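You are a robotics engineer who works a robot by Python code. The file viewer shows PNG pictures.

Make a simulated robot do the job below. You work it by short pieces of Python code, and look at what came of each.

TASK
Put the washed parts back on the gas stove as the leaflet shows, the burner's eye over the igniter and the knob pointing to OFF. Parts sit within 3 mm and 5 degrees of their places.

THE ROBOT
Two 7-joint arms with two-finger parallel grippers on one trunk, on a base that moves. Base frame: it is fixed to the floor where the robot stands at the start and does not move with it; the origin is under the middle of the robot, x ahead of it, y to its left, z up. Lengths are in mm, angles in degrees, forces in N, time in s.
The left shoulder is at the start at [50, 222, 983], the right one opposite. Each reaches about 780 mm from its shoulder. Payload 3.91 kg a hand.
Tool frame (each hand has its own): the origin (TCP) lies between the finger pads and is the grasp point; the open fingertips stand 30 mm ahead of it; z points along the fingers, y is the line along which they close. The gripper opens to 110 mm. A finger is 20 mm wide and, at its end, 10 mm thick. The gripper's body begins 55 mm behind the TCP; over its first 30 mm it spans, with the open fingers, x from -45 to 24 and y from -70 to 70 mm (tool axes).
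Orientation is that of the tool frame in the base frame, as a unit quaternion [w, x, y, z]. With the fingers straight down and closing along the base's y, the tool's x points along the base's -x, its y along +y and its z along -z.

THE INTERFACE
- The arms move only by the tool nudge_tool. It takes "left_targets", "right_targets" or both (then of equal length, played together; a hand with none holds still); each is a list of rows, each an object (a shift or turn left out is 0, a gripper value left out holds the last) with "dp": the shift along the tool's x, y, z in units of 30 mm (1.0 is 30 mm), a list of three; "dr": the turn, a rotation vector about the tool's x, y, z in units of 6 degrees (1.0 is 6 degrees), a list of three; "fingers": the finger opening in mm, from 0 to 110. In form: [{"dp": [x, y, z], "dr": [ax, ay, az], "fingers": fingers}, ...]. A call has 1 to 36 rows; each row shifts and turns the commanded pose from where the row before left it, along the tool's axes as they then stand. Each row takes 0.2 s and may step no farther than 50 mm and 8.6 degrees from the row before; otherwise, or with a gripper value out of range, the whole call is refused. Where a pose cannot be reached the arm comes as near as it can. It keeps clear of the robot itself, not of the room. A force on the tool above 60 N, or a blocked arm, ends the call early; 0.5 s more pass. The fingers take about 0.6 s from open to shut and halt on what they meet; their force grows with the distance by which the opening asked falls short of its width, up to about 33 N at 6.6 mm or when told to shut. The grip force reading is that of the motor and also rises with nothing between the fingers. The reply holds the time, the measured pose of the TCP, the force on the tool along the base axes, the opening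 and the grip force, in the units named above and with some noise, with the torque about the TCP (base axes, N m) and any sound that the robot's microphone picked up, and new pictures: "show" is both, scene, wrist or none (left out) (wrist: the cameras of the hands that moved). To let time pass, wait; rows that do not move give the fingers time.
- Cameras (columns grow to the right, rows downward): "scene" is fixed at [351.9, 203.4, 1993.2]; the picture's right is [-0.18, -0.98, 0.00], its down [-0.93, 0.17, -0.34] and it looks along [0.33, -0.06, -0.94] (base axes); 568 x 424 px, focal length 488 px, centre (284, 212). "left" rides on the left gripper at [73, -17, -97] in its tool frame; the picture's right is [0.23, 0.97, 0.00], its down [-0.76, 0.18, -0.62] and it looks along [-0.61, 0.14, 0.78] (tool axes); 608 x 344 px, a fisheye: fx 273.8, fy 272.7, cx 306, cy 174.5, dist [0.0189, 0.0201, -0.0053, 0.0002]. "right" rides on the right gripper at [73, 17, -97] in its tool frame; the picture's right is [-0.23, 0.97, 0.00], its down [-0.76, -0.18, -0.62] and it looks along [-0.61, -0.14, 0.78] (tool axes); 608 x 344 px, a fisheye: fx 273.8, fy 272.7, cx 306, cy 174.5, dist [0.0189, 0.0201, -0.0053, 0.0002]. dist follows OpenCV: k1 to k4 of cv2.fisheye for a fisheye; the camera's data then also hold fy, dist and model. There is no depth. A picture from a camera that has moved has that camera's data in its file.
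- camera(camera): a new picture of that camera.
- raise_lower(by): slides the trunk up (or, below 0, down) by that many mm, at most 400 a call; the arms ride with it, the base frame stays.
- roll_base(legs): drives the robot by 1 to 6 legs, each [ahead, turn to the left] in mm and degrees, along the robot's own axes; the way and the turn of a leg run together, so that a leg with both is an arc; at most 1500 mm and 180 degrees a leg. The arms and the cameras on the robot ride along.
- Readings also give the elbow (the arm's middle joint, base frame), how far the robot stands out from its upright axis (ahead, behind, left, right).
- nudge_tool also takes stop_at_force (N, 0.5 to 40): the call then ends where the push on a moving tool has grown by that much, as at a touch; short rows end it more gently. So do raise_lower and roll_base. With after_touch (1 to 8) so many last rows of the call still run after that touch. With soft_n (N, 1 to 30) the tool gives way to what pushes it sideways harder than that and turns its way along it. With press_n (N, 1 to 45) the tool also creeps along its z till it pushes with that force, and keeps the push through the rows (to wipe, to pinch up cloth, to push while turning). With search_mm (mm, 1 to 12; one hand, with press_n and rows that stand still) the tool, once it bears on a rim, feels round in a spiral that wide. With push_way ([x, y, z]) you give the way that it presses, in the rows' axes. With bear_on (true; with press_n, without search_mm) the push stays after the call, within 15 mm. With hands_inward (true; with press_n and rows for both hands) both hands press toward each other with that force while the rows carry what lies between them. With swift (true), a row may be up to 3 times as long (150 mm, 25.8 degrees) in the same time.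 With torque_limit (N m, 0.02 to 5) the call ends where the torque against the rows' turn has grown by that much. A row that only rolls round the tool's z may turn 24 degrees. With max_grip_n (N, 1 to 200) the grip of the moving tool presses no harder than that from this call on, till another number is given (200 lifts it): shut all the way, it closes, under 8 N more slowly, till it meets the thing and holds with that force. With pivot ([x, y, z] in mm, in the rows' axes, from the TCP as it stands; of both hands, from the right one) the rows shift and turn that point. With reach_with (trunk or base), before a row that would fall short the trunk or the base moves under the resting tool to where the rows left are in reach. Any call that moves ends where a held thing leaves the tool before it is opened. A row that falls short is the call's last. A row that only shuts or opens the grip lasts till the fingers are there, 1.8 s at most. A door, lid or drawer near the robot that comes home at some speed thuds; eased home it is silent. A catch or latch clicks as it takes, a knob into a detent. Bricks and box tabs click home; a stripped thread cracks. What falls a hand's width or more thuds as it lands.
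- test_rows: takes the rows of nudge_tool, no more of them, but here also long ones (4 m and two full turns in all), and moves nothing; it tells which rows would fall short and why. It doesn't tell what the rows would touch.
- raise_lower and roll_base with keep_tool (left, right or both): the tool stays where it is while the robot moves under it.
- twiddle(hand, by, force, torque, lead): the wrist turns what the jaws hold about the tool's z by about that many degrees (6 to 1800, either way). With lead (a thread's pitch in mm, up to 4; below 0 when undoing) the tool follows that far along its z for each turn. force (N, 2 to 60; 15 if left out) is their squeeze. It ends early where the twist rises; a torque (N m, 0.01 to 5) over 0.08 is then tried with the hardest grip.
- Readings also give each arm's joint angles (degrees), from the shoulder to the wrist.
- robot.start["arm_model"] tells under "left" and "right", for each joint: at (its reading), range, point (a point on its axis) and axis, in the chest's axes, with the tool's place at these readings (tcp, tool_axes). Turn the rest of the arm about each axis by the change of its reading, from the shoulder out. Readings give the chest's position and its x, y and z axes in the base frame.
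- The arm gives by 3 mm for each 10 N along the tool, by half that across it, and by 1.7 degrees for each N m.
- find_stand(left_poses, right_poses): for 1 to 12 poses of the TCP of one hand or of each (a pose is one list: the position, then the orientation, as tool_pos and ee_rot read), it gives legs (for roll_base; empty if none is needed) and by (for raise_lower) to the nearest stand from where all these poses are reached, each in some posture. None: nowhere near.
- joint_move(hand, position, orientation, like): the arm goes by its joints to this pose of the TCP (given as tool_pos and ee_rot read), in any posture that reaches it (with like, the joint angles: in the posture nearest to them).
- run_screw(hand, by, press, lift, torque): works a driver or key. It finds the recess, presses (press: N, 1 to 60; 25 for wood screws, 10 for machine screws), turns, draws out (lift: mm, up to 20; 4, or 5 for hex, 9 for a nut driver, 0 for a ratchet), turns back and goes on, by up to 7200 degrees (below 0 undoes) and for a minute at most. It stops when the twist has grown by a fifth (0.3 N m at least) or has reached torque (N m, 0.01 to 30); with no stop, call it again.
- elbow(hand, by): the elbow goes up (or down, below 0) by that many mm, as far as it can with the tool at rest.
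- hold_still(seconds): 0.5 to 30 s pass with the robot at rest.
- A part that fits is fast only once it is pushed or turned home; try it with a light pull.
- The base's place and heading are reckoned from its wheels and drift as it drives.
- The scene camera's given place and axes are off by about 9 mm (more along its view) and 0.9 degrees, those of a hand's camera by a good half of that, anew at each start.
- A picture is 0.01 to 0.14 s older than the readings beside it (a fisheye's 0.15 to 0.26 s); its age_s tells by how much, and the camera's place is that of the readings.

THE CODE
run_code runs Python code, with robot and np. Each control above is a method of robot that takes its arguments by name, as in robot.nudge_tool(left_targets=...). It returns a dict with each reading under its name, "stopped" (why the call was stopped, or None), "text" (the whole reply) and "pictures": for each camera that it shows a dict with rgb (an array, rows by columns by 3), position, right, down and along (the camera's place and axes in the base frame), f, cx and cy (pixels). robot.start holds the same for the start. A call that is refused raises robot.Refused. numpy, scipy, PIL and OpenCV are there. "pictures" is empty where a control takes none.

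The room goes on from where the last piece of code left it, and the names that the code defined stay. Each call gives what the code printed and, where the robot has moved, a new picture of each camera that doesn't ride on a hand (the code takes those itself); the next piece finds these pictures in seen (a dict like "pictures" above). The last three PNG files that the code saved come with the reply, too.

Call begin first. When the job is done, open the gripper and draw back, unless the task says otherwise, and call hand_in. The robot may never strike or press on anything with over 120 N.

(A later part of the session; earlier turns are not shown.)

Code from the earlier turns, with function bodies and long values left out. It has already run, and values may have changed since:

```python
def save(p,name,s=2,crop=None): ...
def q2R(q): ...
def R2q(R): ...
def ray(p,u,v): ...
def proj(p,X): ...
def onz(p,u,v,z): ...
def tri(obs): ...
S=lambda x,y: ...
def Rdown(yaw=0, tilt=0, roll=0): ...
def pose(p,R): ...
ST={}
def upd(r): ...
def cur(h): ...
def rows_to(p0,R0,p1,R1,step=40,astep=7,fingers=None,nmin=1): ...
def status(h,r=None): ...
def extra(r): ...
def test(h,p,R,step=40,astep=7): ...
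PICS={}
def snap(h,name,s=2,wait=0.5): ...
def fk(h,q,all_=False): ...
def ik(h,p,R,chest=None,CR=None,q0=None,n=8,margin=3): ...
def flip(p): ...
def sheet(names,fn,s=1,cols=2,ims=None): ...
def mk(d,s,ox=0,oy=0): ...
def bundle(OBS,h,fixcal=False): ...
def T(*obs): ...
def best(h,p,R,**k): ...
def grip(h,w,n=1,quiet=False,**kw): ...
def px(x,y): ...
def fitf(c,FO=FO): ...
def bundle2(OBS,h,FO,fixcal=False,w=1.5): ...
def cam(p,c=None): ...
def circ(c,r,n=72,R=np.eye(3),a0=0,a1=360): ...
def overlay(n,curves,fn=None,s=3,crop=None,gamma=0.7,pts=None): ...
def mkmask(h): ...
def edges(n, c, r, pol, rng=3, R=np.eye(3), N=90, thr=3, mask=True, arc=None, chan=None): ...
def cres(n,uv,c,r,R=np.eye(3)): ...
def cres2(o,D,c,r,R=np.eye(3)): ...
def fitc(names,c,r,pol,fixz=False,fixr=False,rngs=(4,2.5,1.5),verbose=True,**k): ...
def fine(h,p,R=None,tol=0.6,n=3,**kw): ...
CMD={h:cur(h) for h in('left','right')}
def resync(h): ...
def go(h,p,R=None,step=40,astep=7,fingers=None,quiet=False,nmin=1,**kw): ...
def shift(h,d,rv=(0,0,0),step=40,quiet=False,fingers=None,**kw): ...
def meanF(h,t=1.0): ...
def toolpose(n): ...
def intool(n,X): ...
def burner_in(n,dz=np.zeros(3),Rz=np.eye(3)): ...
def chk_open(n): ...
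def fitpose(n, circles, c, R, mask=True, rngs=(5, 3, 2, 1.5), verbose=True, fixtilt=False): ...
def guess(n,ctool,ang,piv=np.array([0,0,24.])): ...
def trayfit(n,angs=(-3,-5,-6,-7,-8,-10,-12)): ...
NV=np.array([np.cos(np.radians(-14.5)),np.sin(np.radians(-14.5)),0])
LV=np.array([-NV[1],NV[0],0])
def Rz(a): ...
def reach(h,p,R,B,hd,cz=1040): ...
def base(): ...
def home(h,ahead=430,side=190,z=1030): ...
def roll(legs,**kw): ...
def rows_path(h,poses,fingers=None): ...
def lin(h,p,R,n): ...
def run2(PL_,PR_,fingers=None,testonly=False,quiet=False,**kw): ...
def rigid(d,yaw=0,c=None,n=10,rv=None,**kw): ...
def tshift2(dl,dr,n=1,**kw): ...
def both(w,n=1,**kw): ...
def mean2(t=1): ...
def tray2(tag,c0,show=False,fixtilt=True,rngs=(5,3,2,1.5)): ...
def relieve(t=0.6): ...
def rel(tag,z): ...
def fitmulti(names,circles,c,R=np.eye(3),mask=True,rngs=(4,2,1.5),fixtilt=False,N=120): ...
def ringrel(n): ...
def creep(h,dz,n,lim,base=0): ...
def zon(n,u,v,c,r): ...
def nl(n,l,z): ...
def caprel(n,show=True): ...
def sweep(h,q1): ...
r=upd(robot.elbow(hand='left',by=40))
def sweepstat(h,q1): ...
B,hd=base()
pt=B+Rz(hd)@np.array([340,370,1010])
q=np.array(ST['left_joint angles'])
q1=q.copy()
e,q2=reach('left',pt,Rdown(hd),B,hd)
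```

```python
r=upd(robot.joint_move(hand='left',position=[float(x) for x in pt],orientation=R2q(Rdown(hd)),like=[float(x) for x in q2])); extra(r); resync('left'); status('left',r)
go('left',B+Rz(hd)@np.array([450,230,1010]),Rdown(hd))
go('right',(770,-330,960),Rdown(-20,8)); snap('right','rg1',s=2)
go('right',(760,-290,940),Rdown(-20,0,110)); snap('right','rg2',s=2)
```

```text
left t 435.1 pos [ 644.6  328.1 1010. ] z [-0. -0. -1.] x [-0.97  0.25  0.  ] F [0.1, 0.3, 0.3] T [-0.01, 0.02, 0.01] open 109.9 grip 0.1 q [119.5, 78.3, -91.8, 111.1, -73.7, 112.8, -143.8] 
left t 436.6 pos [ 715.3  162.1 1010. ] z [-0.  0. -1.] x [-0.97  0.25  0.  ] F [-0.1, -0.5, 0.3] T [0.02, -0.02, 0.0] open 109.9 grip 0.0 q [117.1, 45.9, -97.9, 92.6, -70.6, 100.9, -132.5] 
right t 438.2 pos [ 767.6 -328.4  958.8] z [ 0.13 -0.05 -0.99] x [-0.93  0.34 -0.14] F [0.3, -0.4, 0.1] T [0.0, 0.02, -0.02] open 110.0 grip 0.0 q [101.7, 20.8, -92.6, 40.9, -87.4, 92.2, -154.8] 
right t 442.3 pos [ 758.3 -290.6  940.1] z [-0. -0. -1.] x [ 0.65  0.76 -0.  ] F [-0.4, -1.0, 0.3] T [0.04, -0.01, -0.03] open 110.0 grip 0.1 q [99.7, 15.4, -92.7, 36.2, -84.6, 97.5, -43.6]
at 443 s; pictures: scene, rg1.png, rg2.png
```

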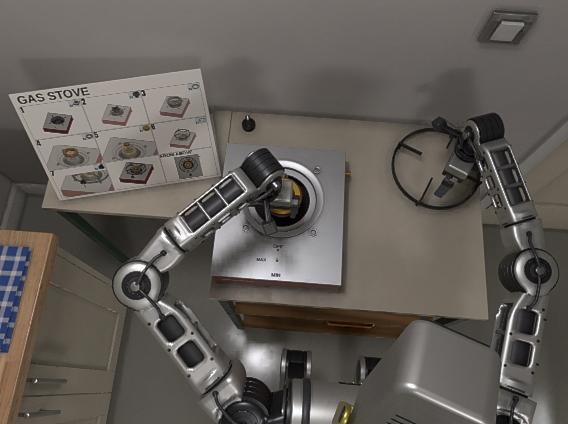

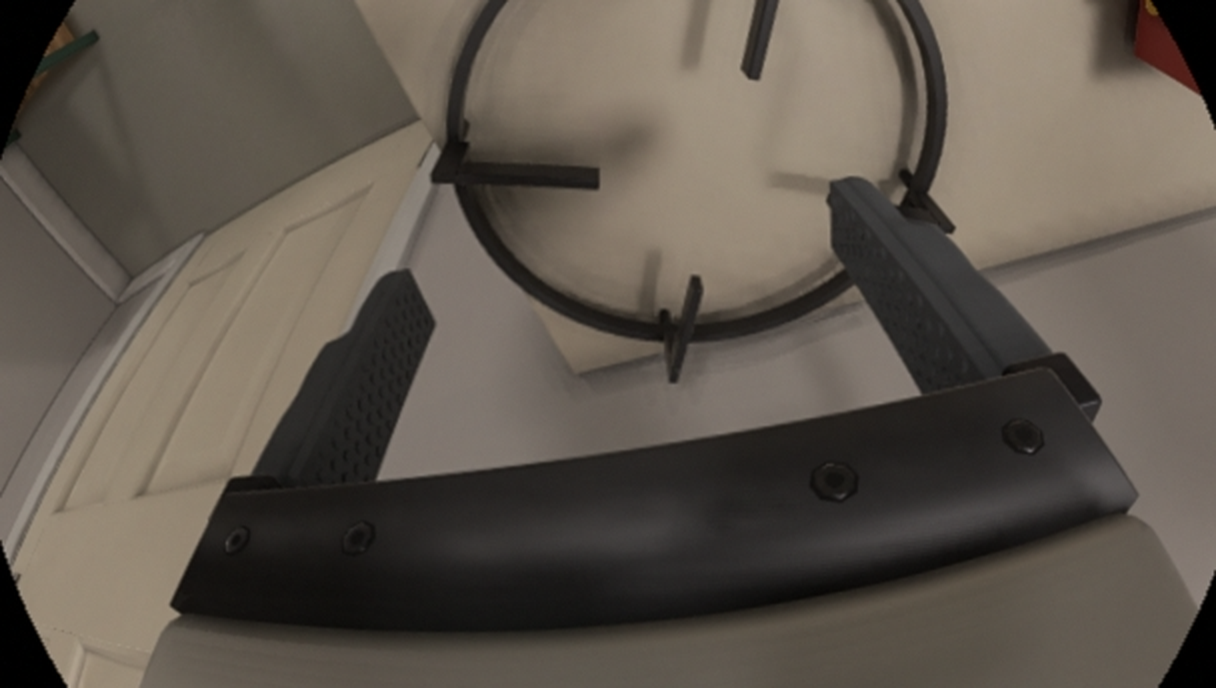

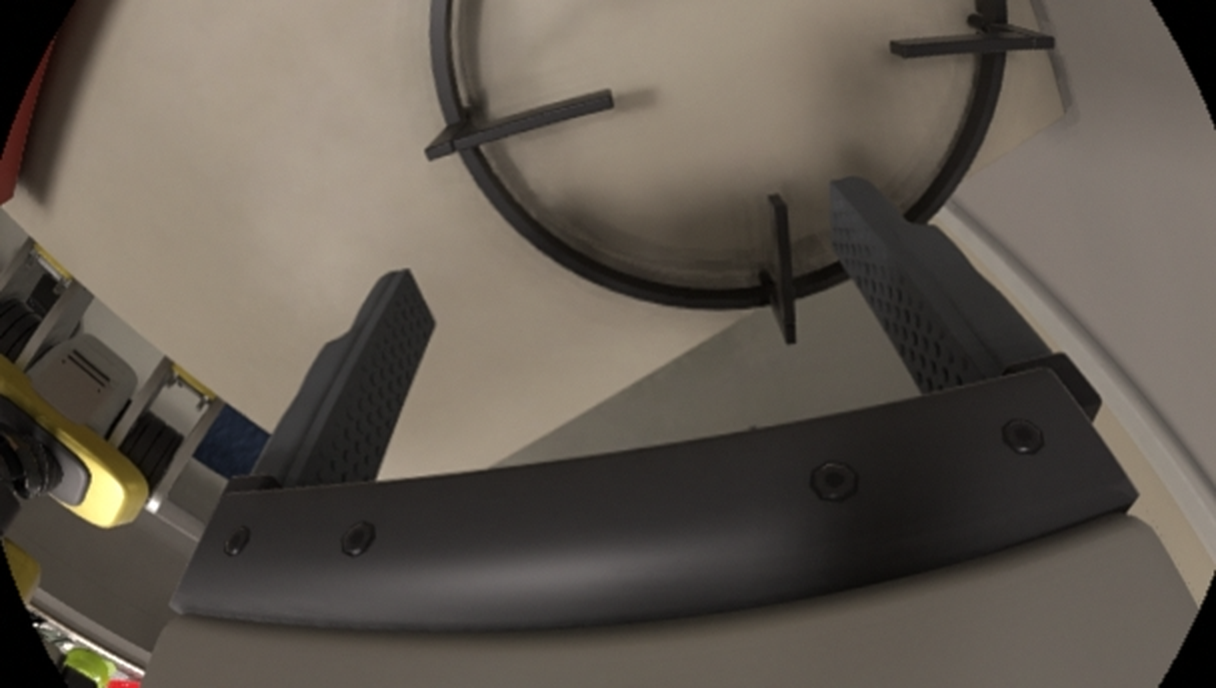

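```python
pts={}
for k_,a,b in [('nt',(755,77),(611,103)),('rt',(598,183),(781,202)),('ro',(433,179),(792,341)),('ft',(698,284),(895,52)),('fo',(674,380),(1053,44)),('ff',(663,313),(971,20))]:
    X,e=T(('rg1',*a,2,0,0),('rg2',*b,2,0,0)); pts[k_]=X; print(k_,X,e)
GC=(pts['nt']+pts['ft'])/2*(1,1,0); print(GC,GC@NV,GC@LV,np.linalg.norm(pts['nt']-pts['ft'])/2,[np.linalg.norm((pts[k_]-GC)[:2]) for k_ in pts])
GA=np.degrees(np.arctan2(*(pts['fo']-pts['nt'])[[1,0]])); print(GA)
def gratepts(c,a,z0=801,R=np.eye(3)):
    out=[circ((0,0,20),111.5,90),circ((0,0,20),115.5,90),circ((0,0,10),115.5,90)];pr=[]
    for i in range(4):
        Q=Rz(a+90*i)
        for r_ in np.arange(42,118,5): pr.append(Q@np.array([r_,0,GH]))
        for z in np.arange(0,GH,4): pr.append(Q@np.array([113.5,0,z]))
    out.append(np.array(pr)); return [np.array([c[0],c[1],z0])+o@R.T for o in out]
GH=pts['nt'][2]-801
overlay('rg1',gratepts(GC,GA),'a.png',s=5,crop=(200,0,500,200)); overlay('rg2',gratepts(GC,GA),'b.png',s=5,crop=(200,0,540,200));
save(flip(PICS['lv4'])[215:315,450:590],'c.png',8)
```

```text
nt [ 778.01 -273.19  856.5 ] [0.6 0.6]
rt [ 786.54 -344.68  852.12] [0.1 0.1]
ro [ 745.34 -394.85  854.49] [0.2 0.2]
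ft [ 854.43 -335.84  853.07] [0.2 0.2]
fo [ 905.95 -377.36  855.56] [0.7 0.7]
ff [ 905.91 -377.63  800.46] [0.9 0.9]
[ 816.22 -304.52    0.  ] 866.4670003652662 -90.45138219292348 49.43980791318985 [np.float64(49.41005664723124), np.float64(49.946333377407875), np.float64(114.82170777518716), np.float64(49.41005664723136), np.float64(115.57000239076221), np.float64(115.714982571238)]
-39.15153763237779
at 443 s; pictures: a.png, b.png, c.png
```

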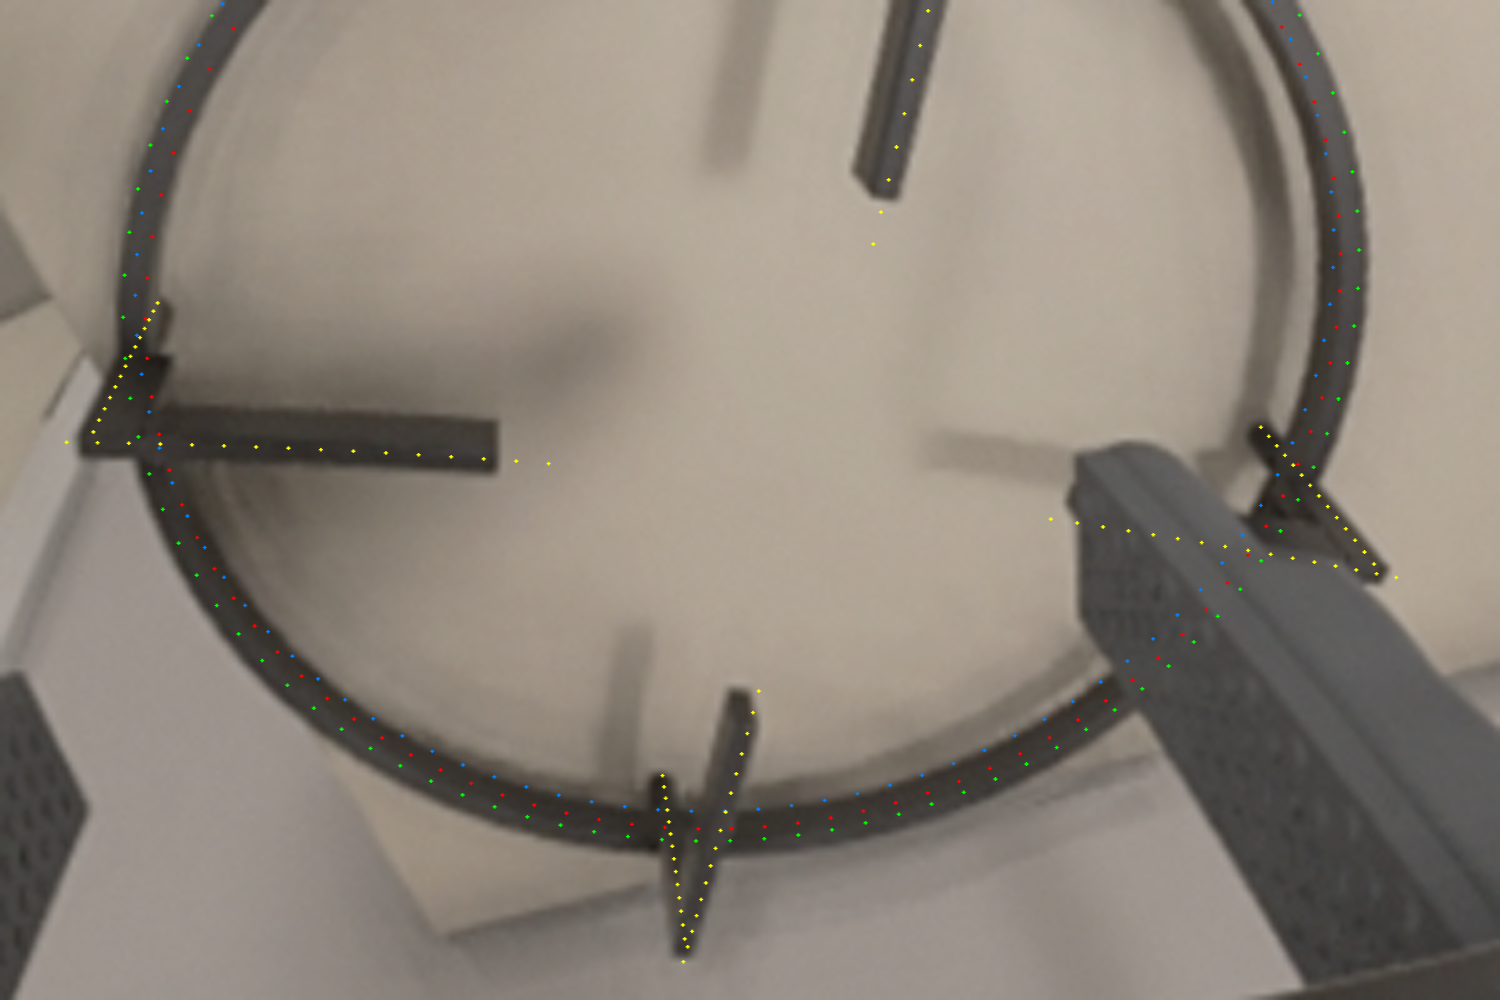

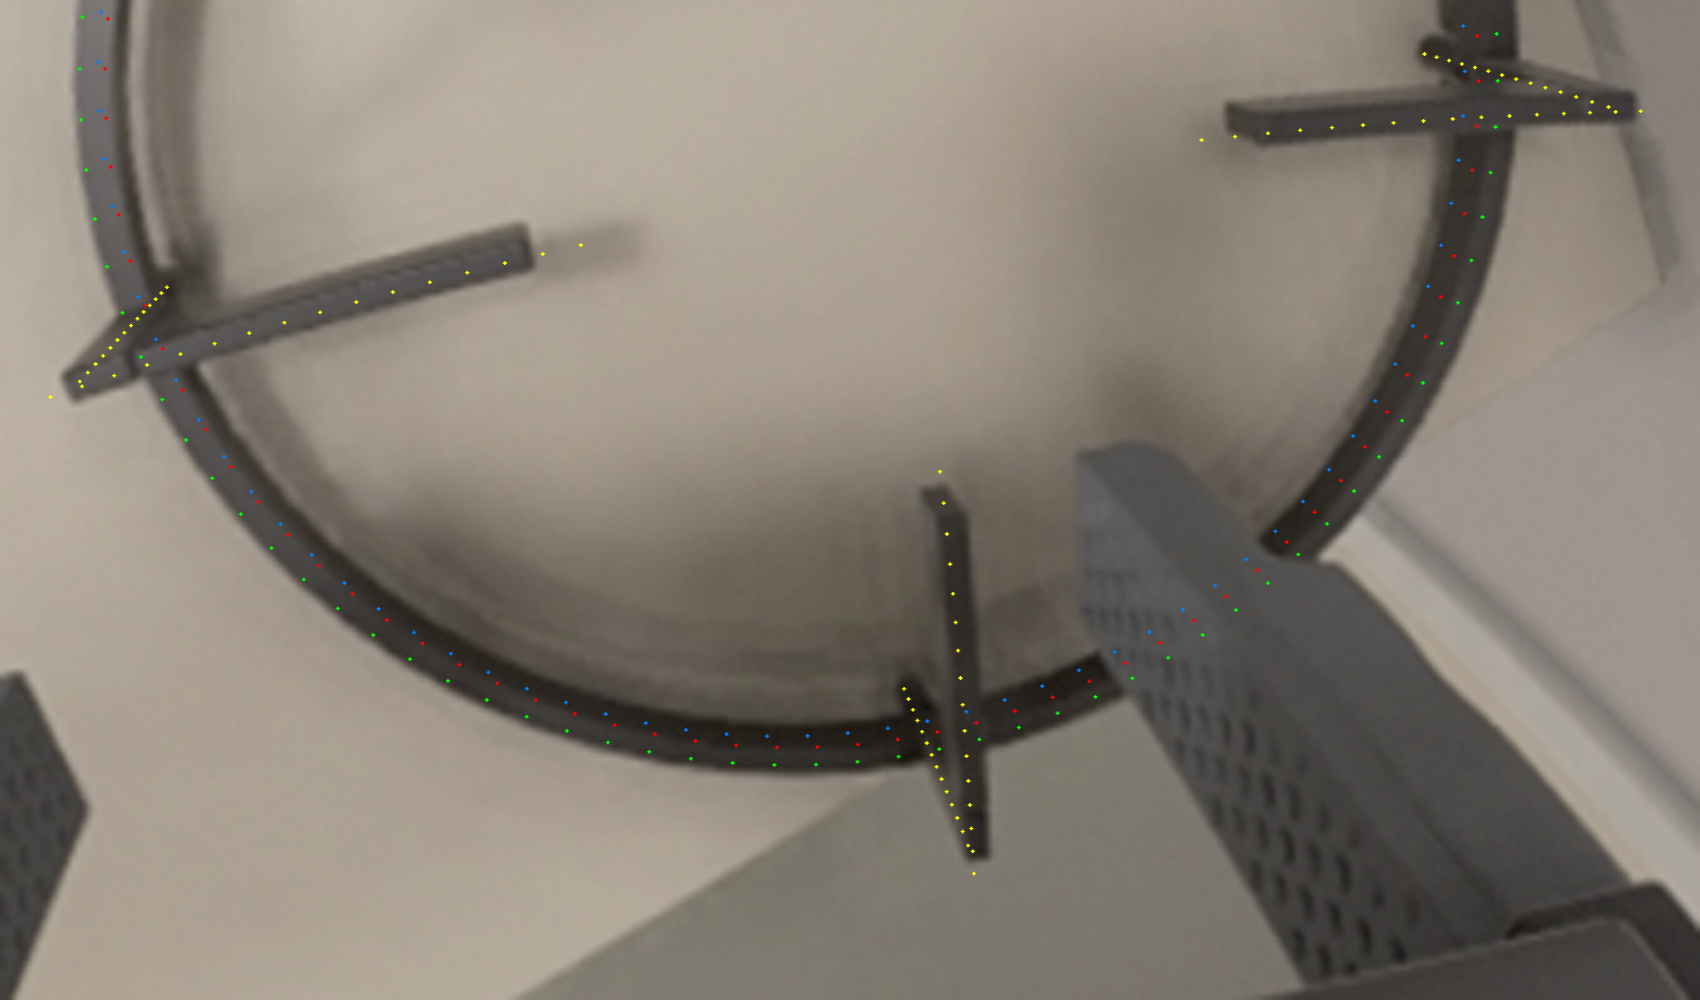

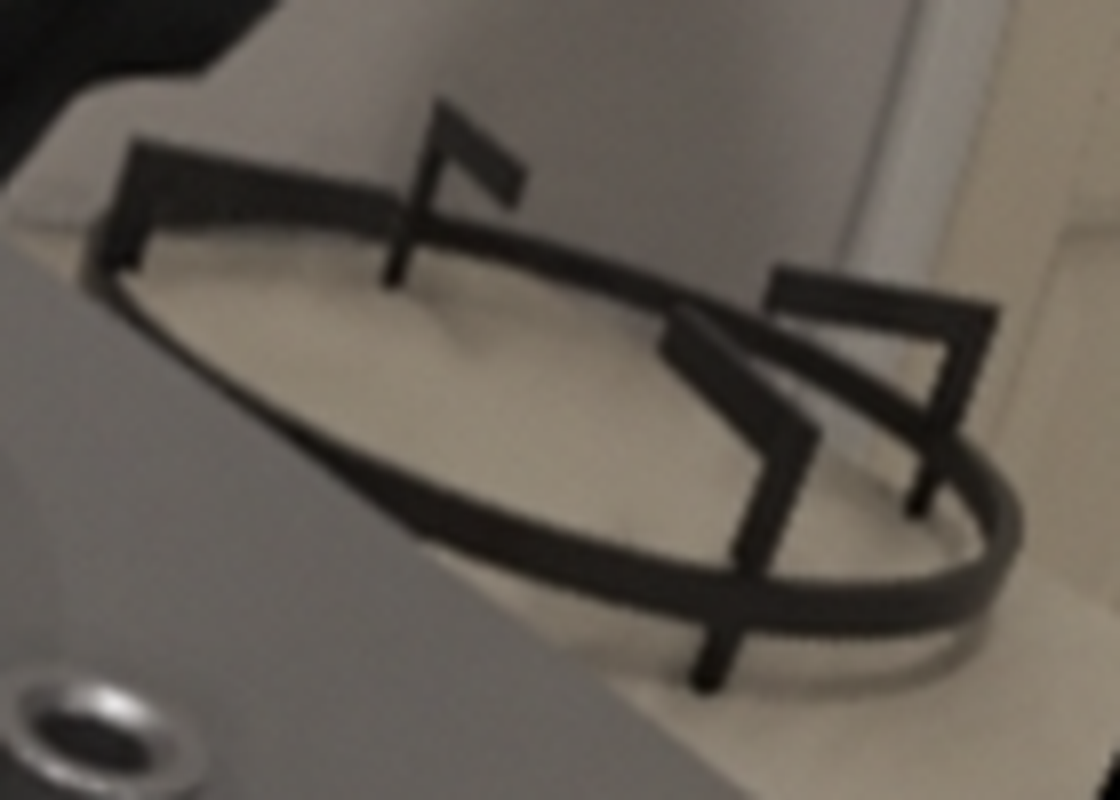

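```python
GC=np.array([816.3,-304.5,0]); GA=-39.0
az=GA+225; G=GC+Rz(az)@np.array([113,0,0]); Rg=Rdown(0,0,180-(az-90))
go('right',G+(0,0,930),Rg,fingers=26)
go('right',G+(0,0,872),Rg,step=12,stop_at_force=3); snap('right','rg3',s=0)
def gratepts(c,a,z0=801,R=np.eye(3)):
    out=[circ((0,0,23),110.3,120),circ((0,0,23),115.7,120),circ((0,0,13),110.3,120)];pr=[]
    for i in range(4):
        Q=Rz(a+90*i)
        for r_ in np.arange(49.5,116,5.5): pr.append(Q@np.array([r_,0,54]))
        for z in np.arange(0,54,4): pr.append(Q@np.array([113,0,z]))
    out.append(np.array(pr)); return [np.array([c[0],c[1],z0])+o@R.T for o in out]
overlay('rg3',gratepts(GC,GA),'a.png',s=3);
```

```text
right t 444.8 pos [ 703.5 -317.9  929.4] z [ 0. -0. -1.] x [-0.11  0.99 -0.  ] F [0.2, -0.7, -0.3] T [0.0, -0.03, -0.02] open 55.7 grip 0.1 q [100.5, 32.6, -93.7, 62.8, -83.2, 95.7, -80.9] 
right t 447.6 pos [ 704.1 -318.8  871.6] z [ 0.  0. -1.] x [-0.11  0.99 -0.  ] F [-0.1, -0.2, 0.3] T [0.02, 0.0, 0.01] open 25.7 grip 0.0 q [94.8, 33.5, -94.9, 64.7, -85.4, 89.6, -79.7]
at 448 s; pictures: scene, a.png
```

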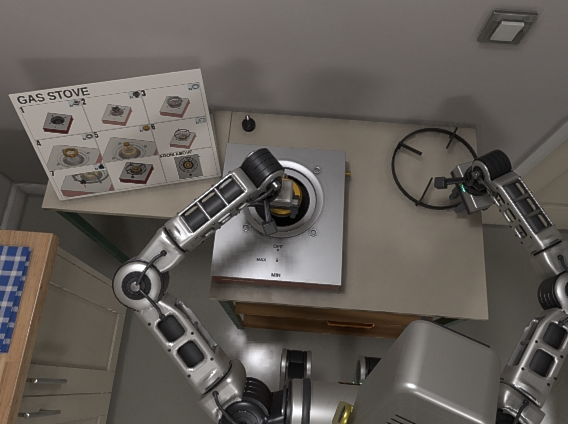

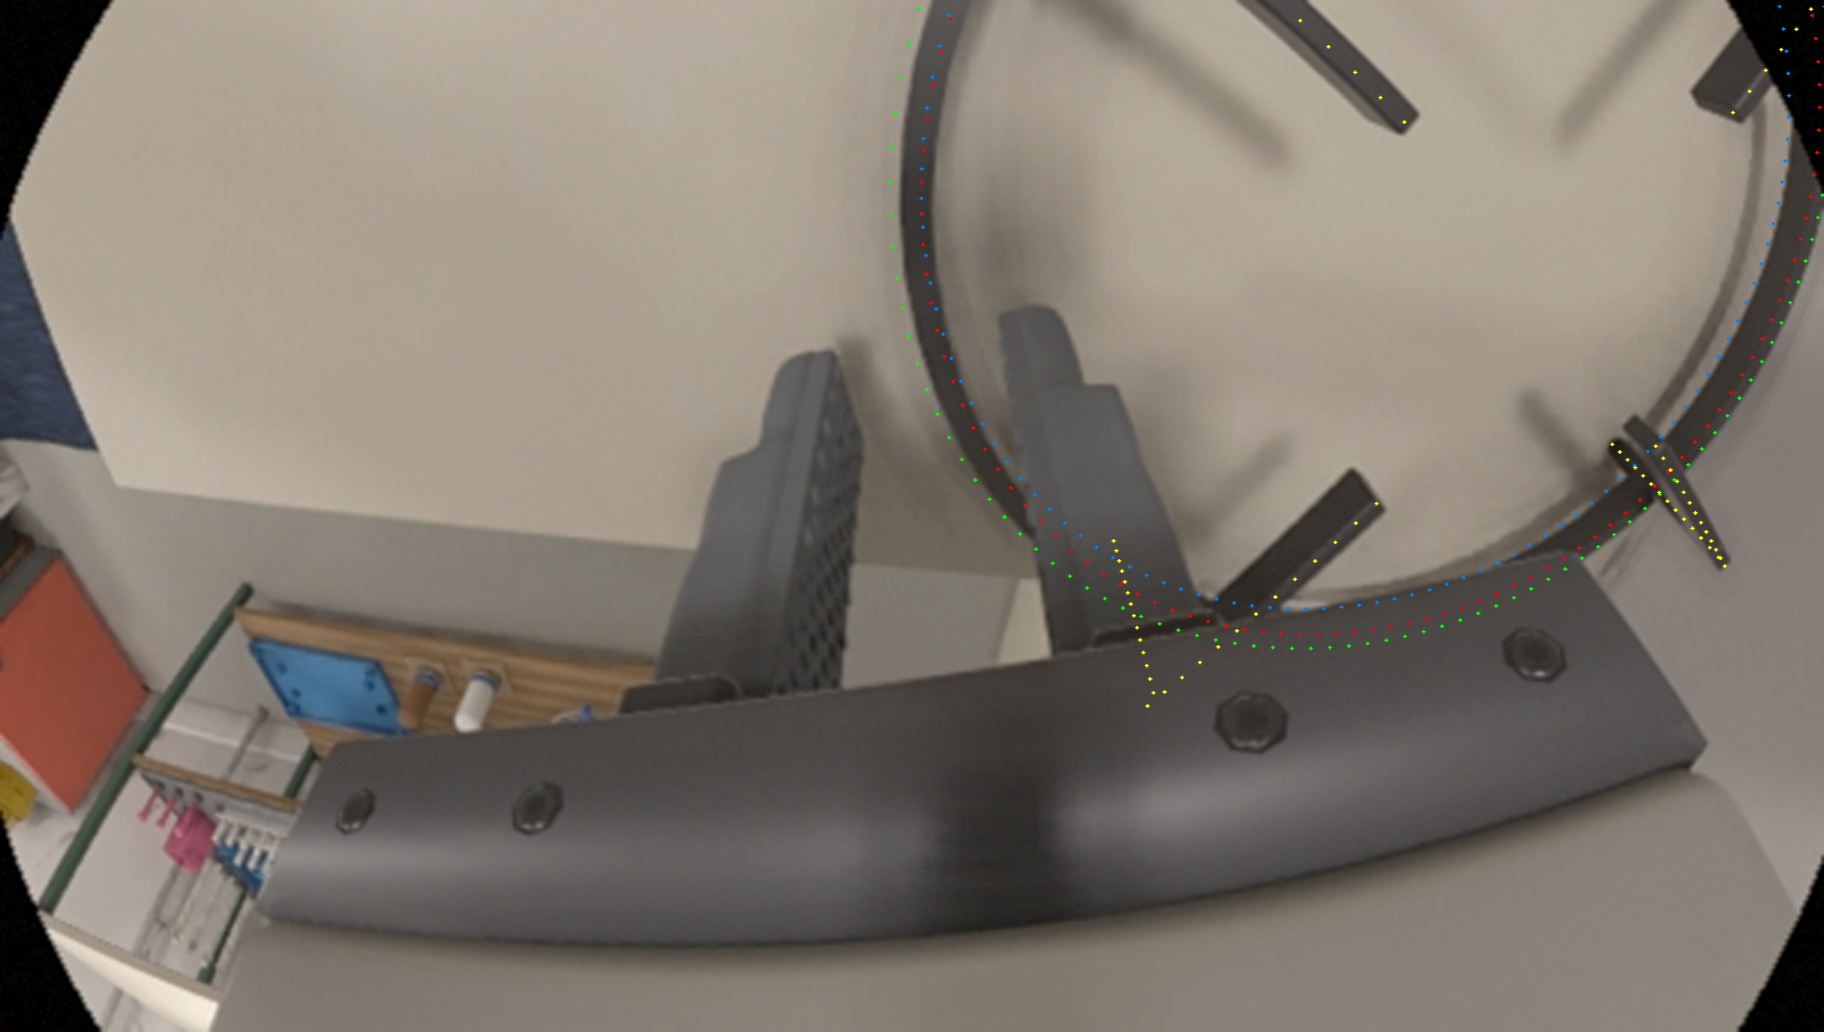

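```python
shift('right',CMD['right'][1]@np.array([0,1.8,0]),quiet=True)
r=shift('right',(0,0,-33),step=5,stop_at_force=3)
grip('right',10,quiet=True); grip('right',0,2,max_grip_n=200); print(meanF('right'),ST['right_ft_torque']); snap('right','rg4',s=2)
shift('right',(0,0,15),step=3); print(meanF('right',1.5),ST['right_ft_torque']); snap('right','rg5',s=2)
```

```text
right t 450.3 pos [ 706.2 -318.1  837.3] z [ 0.  0. -1.] x [-0.11  0.99 -0.  ] F [0.5, 0.0, -0.9] T [-0.02, 0.0, 0.0] open 25.7 grip 0.0 q [91.4, 33.1, -95.6, 64.0, -86.8, 86.1, -80.0] 
right t 451.9 pos [ 706.2 -318.1  837.3] z [ 0.  0. -1.] x [-0.11  0.99 -0.  ] F [-0.6, -0.1, 0.2] T [-0.01, 0.01, 0.06] open 5.7 grip 33.0 q [91.4, 33.1, -95.6, 64.0, -86.8, 86.1, -80.1] 
[-0.33 -0.06 -0.14] [-0.01, 0.01, 0.02]
right t 454.9 pos [ 706.  -317.4  853.8] z [-0. -0. -1.] x [-0.1   0.99  0.  ] F [-0.5, -0.2, -3.0] T [-0.05, 0.37, -0.02] open 6.3 grip 32.9 q [93.0, 33.1, -95.0, 63.9, -86.1, 88.3, -80.1] 
[-0.07  0.08 -3.48] [-0.08, 0.33, 0.02]
at 457 s; pictures: scene, rg4.png, rg5.png
```

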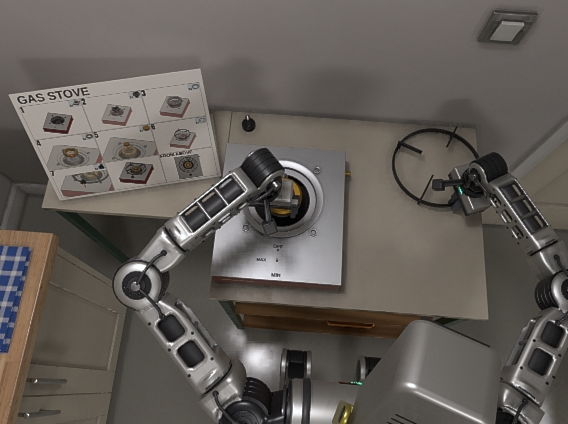

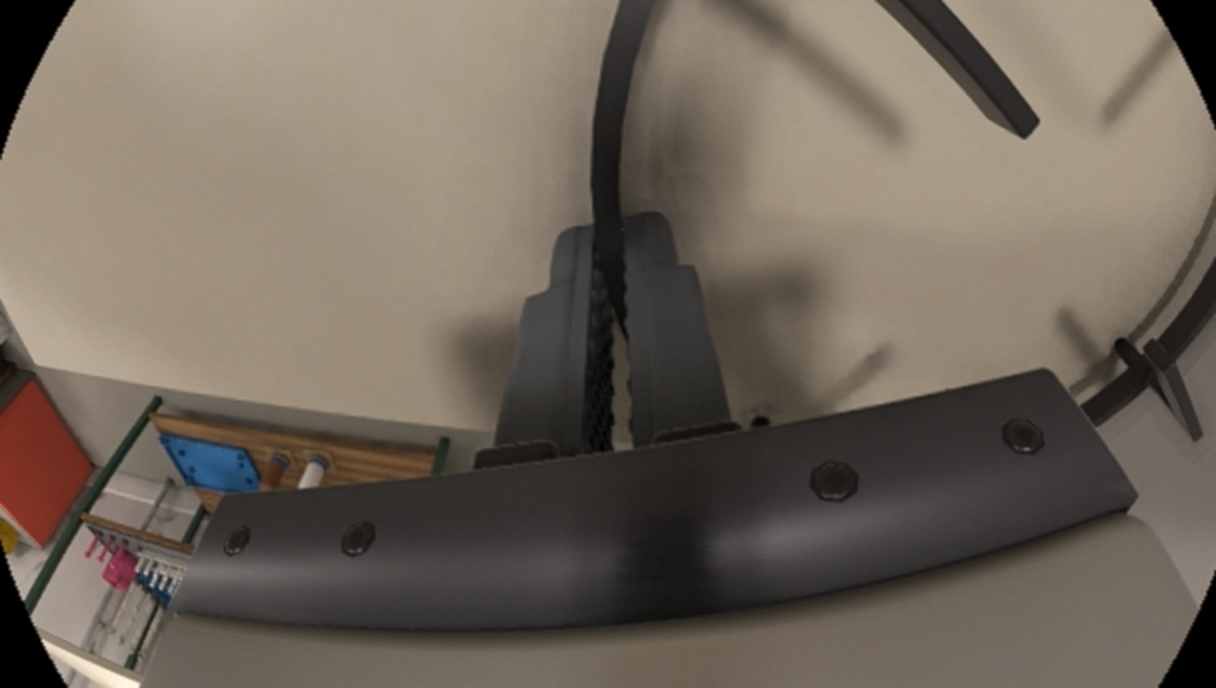

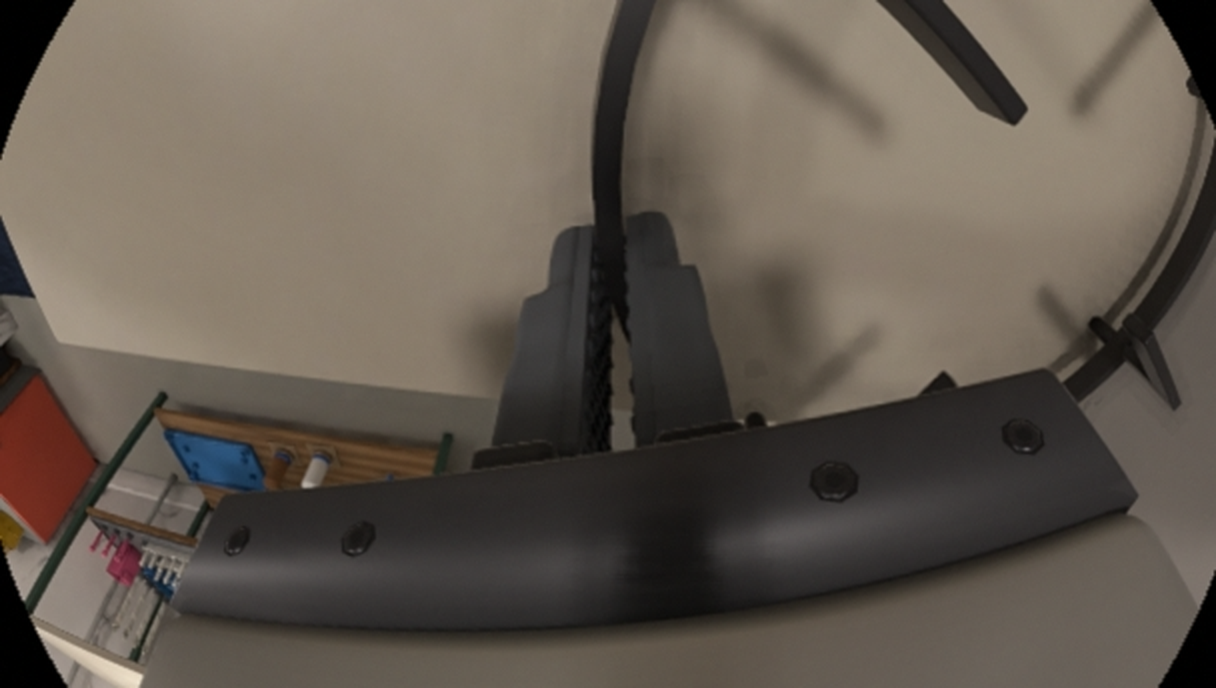

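```python
GC1=nl(645,-60,0); GA1=-58.2
G1=GC1+Rz(GA1+225)@np.array([111.5,0,0]); R1=Rdown(0,0,180-(GA1+225-90)); z=CMD['right'][0][2]
test('right',G1+(0,0,z),R1)
r=go('right',G1+(0,0,z),R1,step=9,astep=1); print(meanF('right'),ST['right_ft_torque'])
r=shift('right',(0,0,-14.5),step=2); print(meanF('right'),ST['right_ft_torque'])
```

```text
every row is in reach
right t 462.7 pos [ 500.7 -193.4  853.2] z [ 0.01 -0.   -1.  ] x [ 0.23  0.97 -0.  ] F [-0.3, 0.6, -3.0] T [0.04, 0.27, 0.0] open 6.4 grip 32.9 q [96.6, 51.9, -96.7, 128.3, -88.1, 86.4, -15.6] 
[ 0.22 -0.23 -3.02] [0.03, 0.25, -0.02]
right t 465.6 pos [ 502.6 -193.8  838.1] z [ 0.01 -0.   -1.  ] x [ 0.22  0.97 -0.  ] F [-0.5, 0.3, -2.1] T [0.02, 0.08, 0.01] open 5.8 grip 33.1 q [94.7, 51.9, -97.8, 128.1, -90.6, 85.0, -15.6] 
[ 0.15 -0.29 -2.41] [0.01, 0.09, 0.03]
at 467 s; pictures: scene
```

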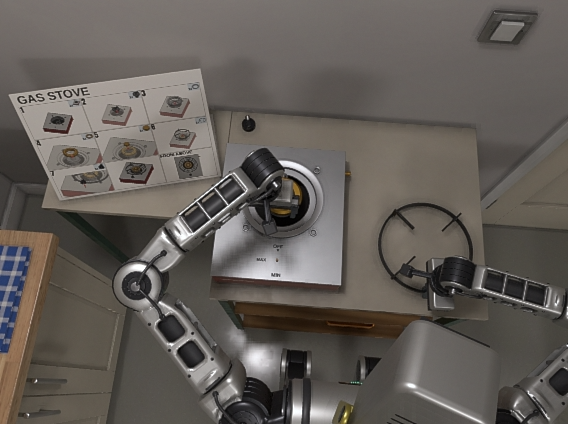

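```python
creep('right',0.8,4,-0.6)
grip('right',14,quiet=True); grip('right',26,quiet=True)
shift('right',(0,0,70),step=15,quiet=True)
go('right',GC1+Rz(-14.5)@np.array([30,0,975]),Rdown(-14.5,0,0),fingers=110); snap('right','rg6',s=0)
go('right',GC1+Rz(-14.5)@np.array([0,20,965]),Rdown(-14.5,0,90)); snap('right','rg7',s=0)
overlay('rg6',gratepts(GC1,GA1),'a.png',s=4,crop=(130,0,480,230));overlay('rg7',gratepts(GC1,GA1),'b.png',s=4,crop=(130,0,480,230));
```

```text
cmd [ 500.8 -193.9  838.3] z 838.9 F [ 0.67 -0.52 -1.8 ] T [0.02, 0.05, 0.02]
  cmd [ 500.8 -193.9  837.5] z 838.2 F [-0.18 -0.11 -1.49] T [0.0, 0.03, 0.01]
  cmd [ 500.8 -193.9  836.7] z 838.2 F [ 1.93 -1.36  2.71] T [-0.03, 0.01, -0.07]
right t 475.6 pos [ 637.8 -226.7  973.8] z [-0.01  0.   -1.  ] x [-0.97  0.25  0.01] F [-0.8, 0.5, 0.3] T [0.02, 0.0, 0.01] open 110.3 grip 0.1 q [102.6, 35.9, -85.0, 87.7, -79.7, 102.7, -126.7] 
right t 479.0 pos [ 615.2 -199.8  966.8] z [-0.  0. -1.] x [ 0.25  0.97 -0.  ] F [0.0, -0.1, 0.1] T [0.01, -0.01, 0.02] open 110.3 grip 0.0 q [105.7, 36.5, -89.4, 95.3, -76.3, 98.7, -30.2]
at 479 s; pictures: scene, a.png, b.png
```

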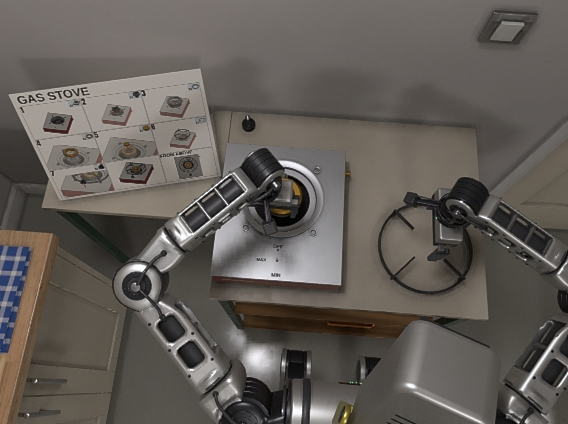

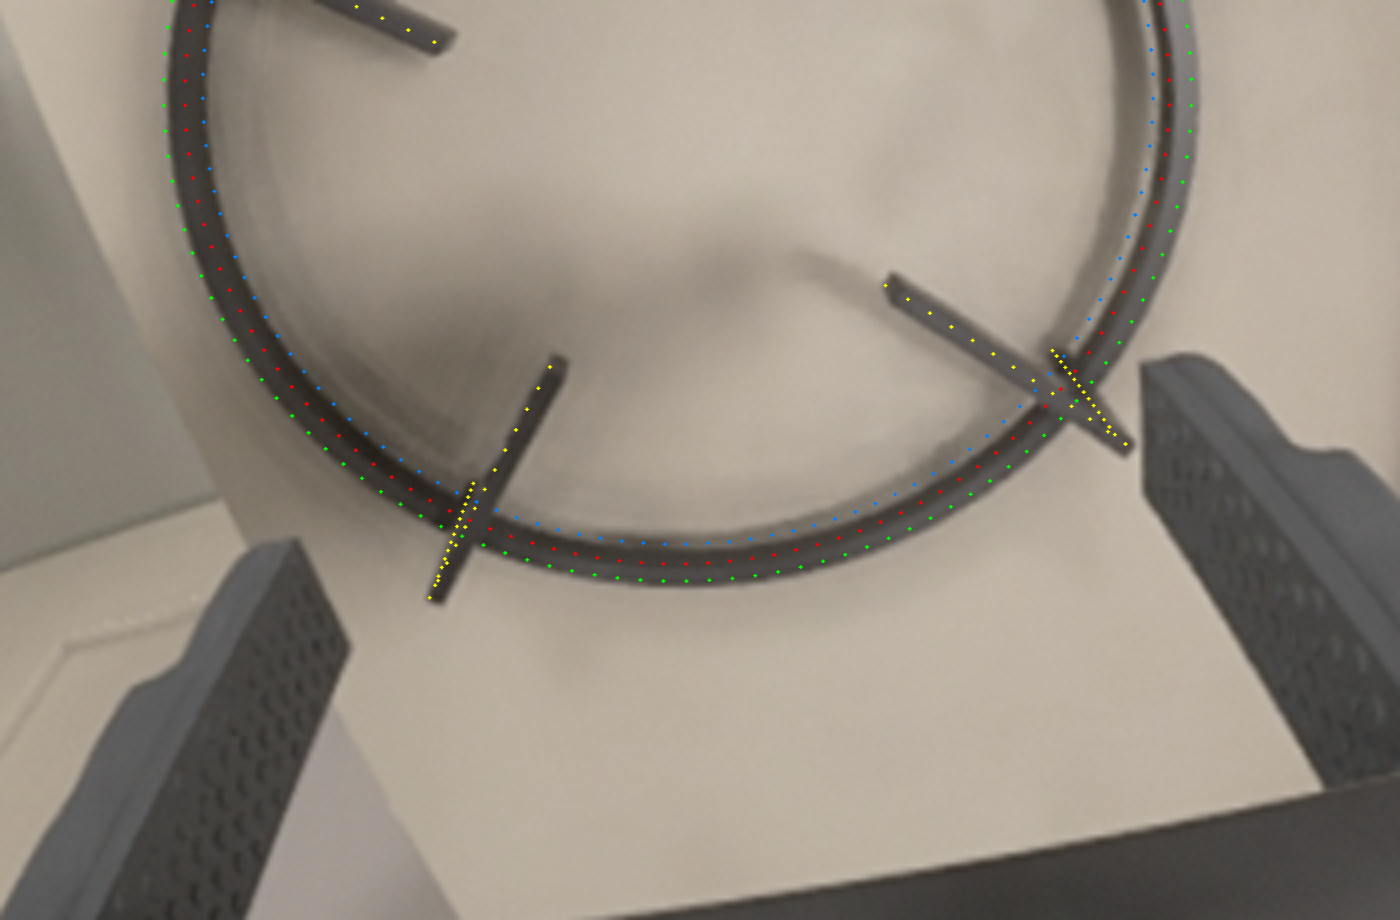

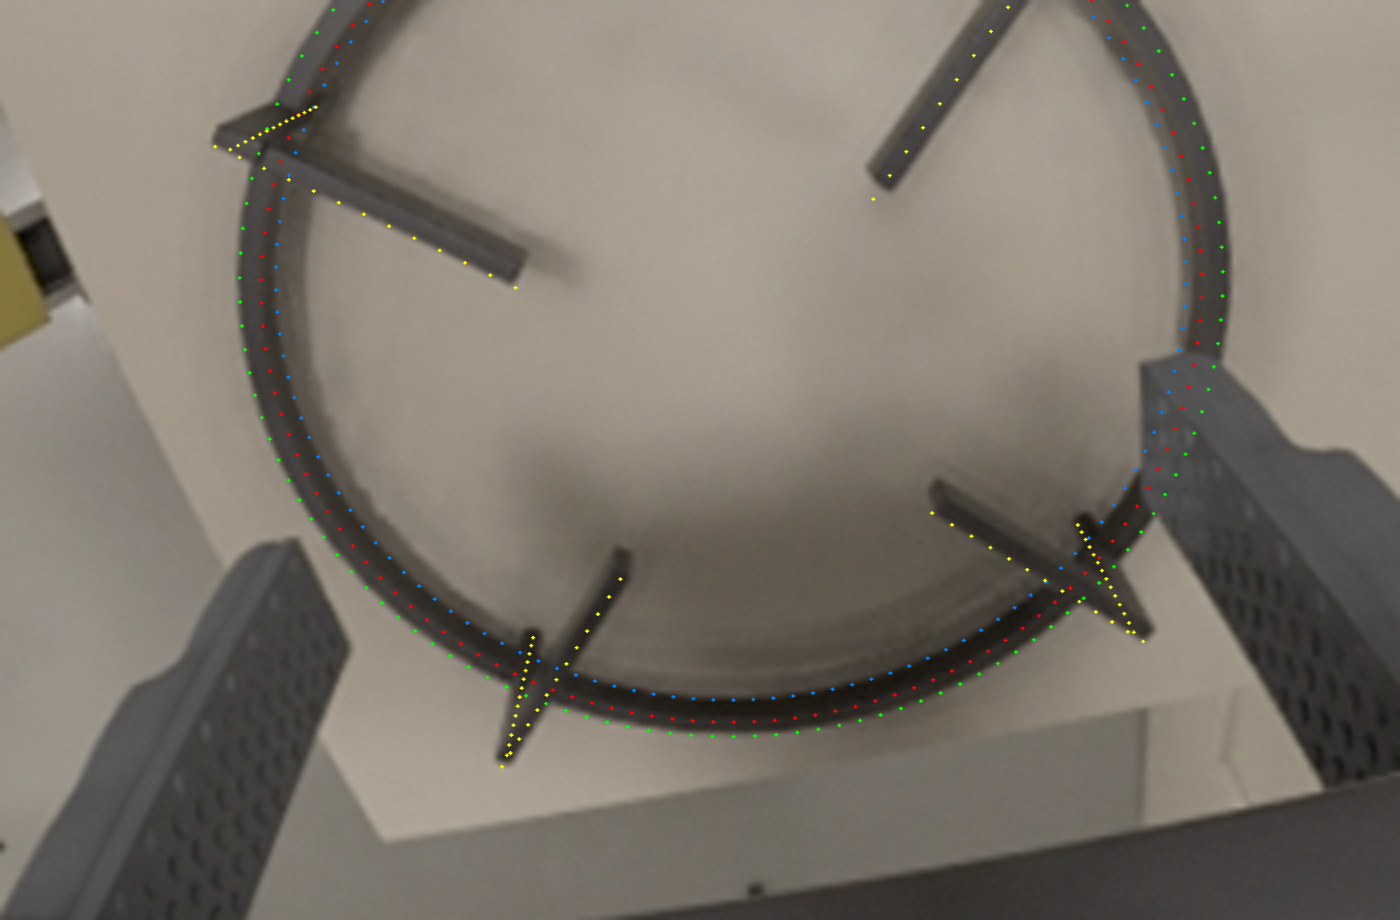

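```python
GC1=GC1+(1.0,1.7,0); U0=GA1+45
GL=GC1+Rz(U0)@np.array([0,113,0]); GR=GC1+Rz(U0)@np.array([0,-113,0]); Ru=Rdown(U0)
go('right',GR+(0,0,960),Ru,fingers=26)
test('left',GL+(0,0,975),Ru); go('left',GL+(0,0,985),Ru,fingers=26,step=30)
run2(lin('left',GL+(0,0,875),Ru,8),lin('right',GR+(0,0,875),Ru,8))
snap('left','lg0',s=0); snap('right','rg8',s=0)
overlay('lg0',gratepts(GC1,GA1),'a.png',s=3.5,crop=(0,0,450,260));overlay('rg8',gratepts(GC1,GA1),'b.png',s=3.5,crop=(158,0,608,260));
```

```text
right t 482.6 pos [ 585.2 -330.1  957.9] z [-0.  0. -1.] x [-0.97  0.23  0.  ] F [0.5, -0.6, 0.2] T [-0.01, -0.03, 0.0] open 26.4 grip 0.0 q [101.5, 55.1, -85.8, 96.3, -81.6, 102.7, -139.1] 
every row is in reach
left t 485.4 pos [ 631.1 -107.5  982.3] z [ 0.  0. -1.] x [-0.97  0.23 -0.  ] F [1.3, -0.3, 0.1] T [0.0, 0.0, -0.01] open 31.9 grip 0.1 q [113.4, 1.2, -96.7, 71.9, -66.2, 91.8, -108.9] 
left t 487.5 pos [ 635.3 -108.   874.7] z [ 0.01  0.   -1.  ] x [-0.97  0.23 -0.01] F [-0.5, 0.0, -0.1] T [0.05, -0.04, -0.03] open 25.6 grip 0.0 q [103.2, 2.1, -103.0, 77.3, -74.5, 81.1, -106.0] 
right t 487.5 pos [ 584.9 -325.5  875.4] z [ 0.  0. -1.] x [-0.97  0.23  0.  ] F [-0.3, -0.3, 0.6] T [0.01, -0.01, -0.02] open 26.4 grip 0.0 q [92.6, 56.7, -88.6, 99.6, -87.9, 93.2, -138.4]
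at 488 s; pictures: scene, a.png, b.png
```

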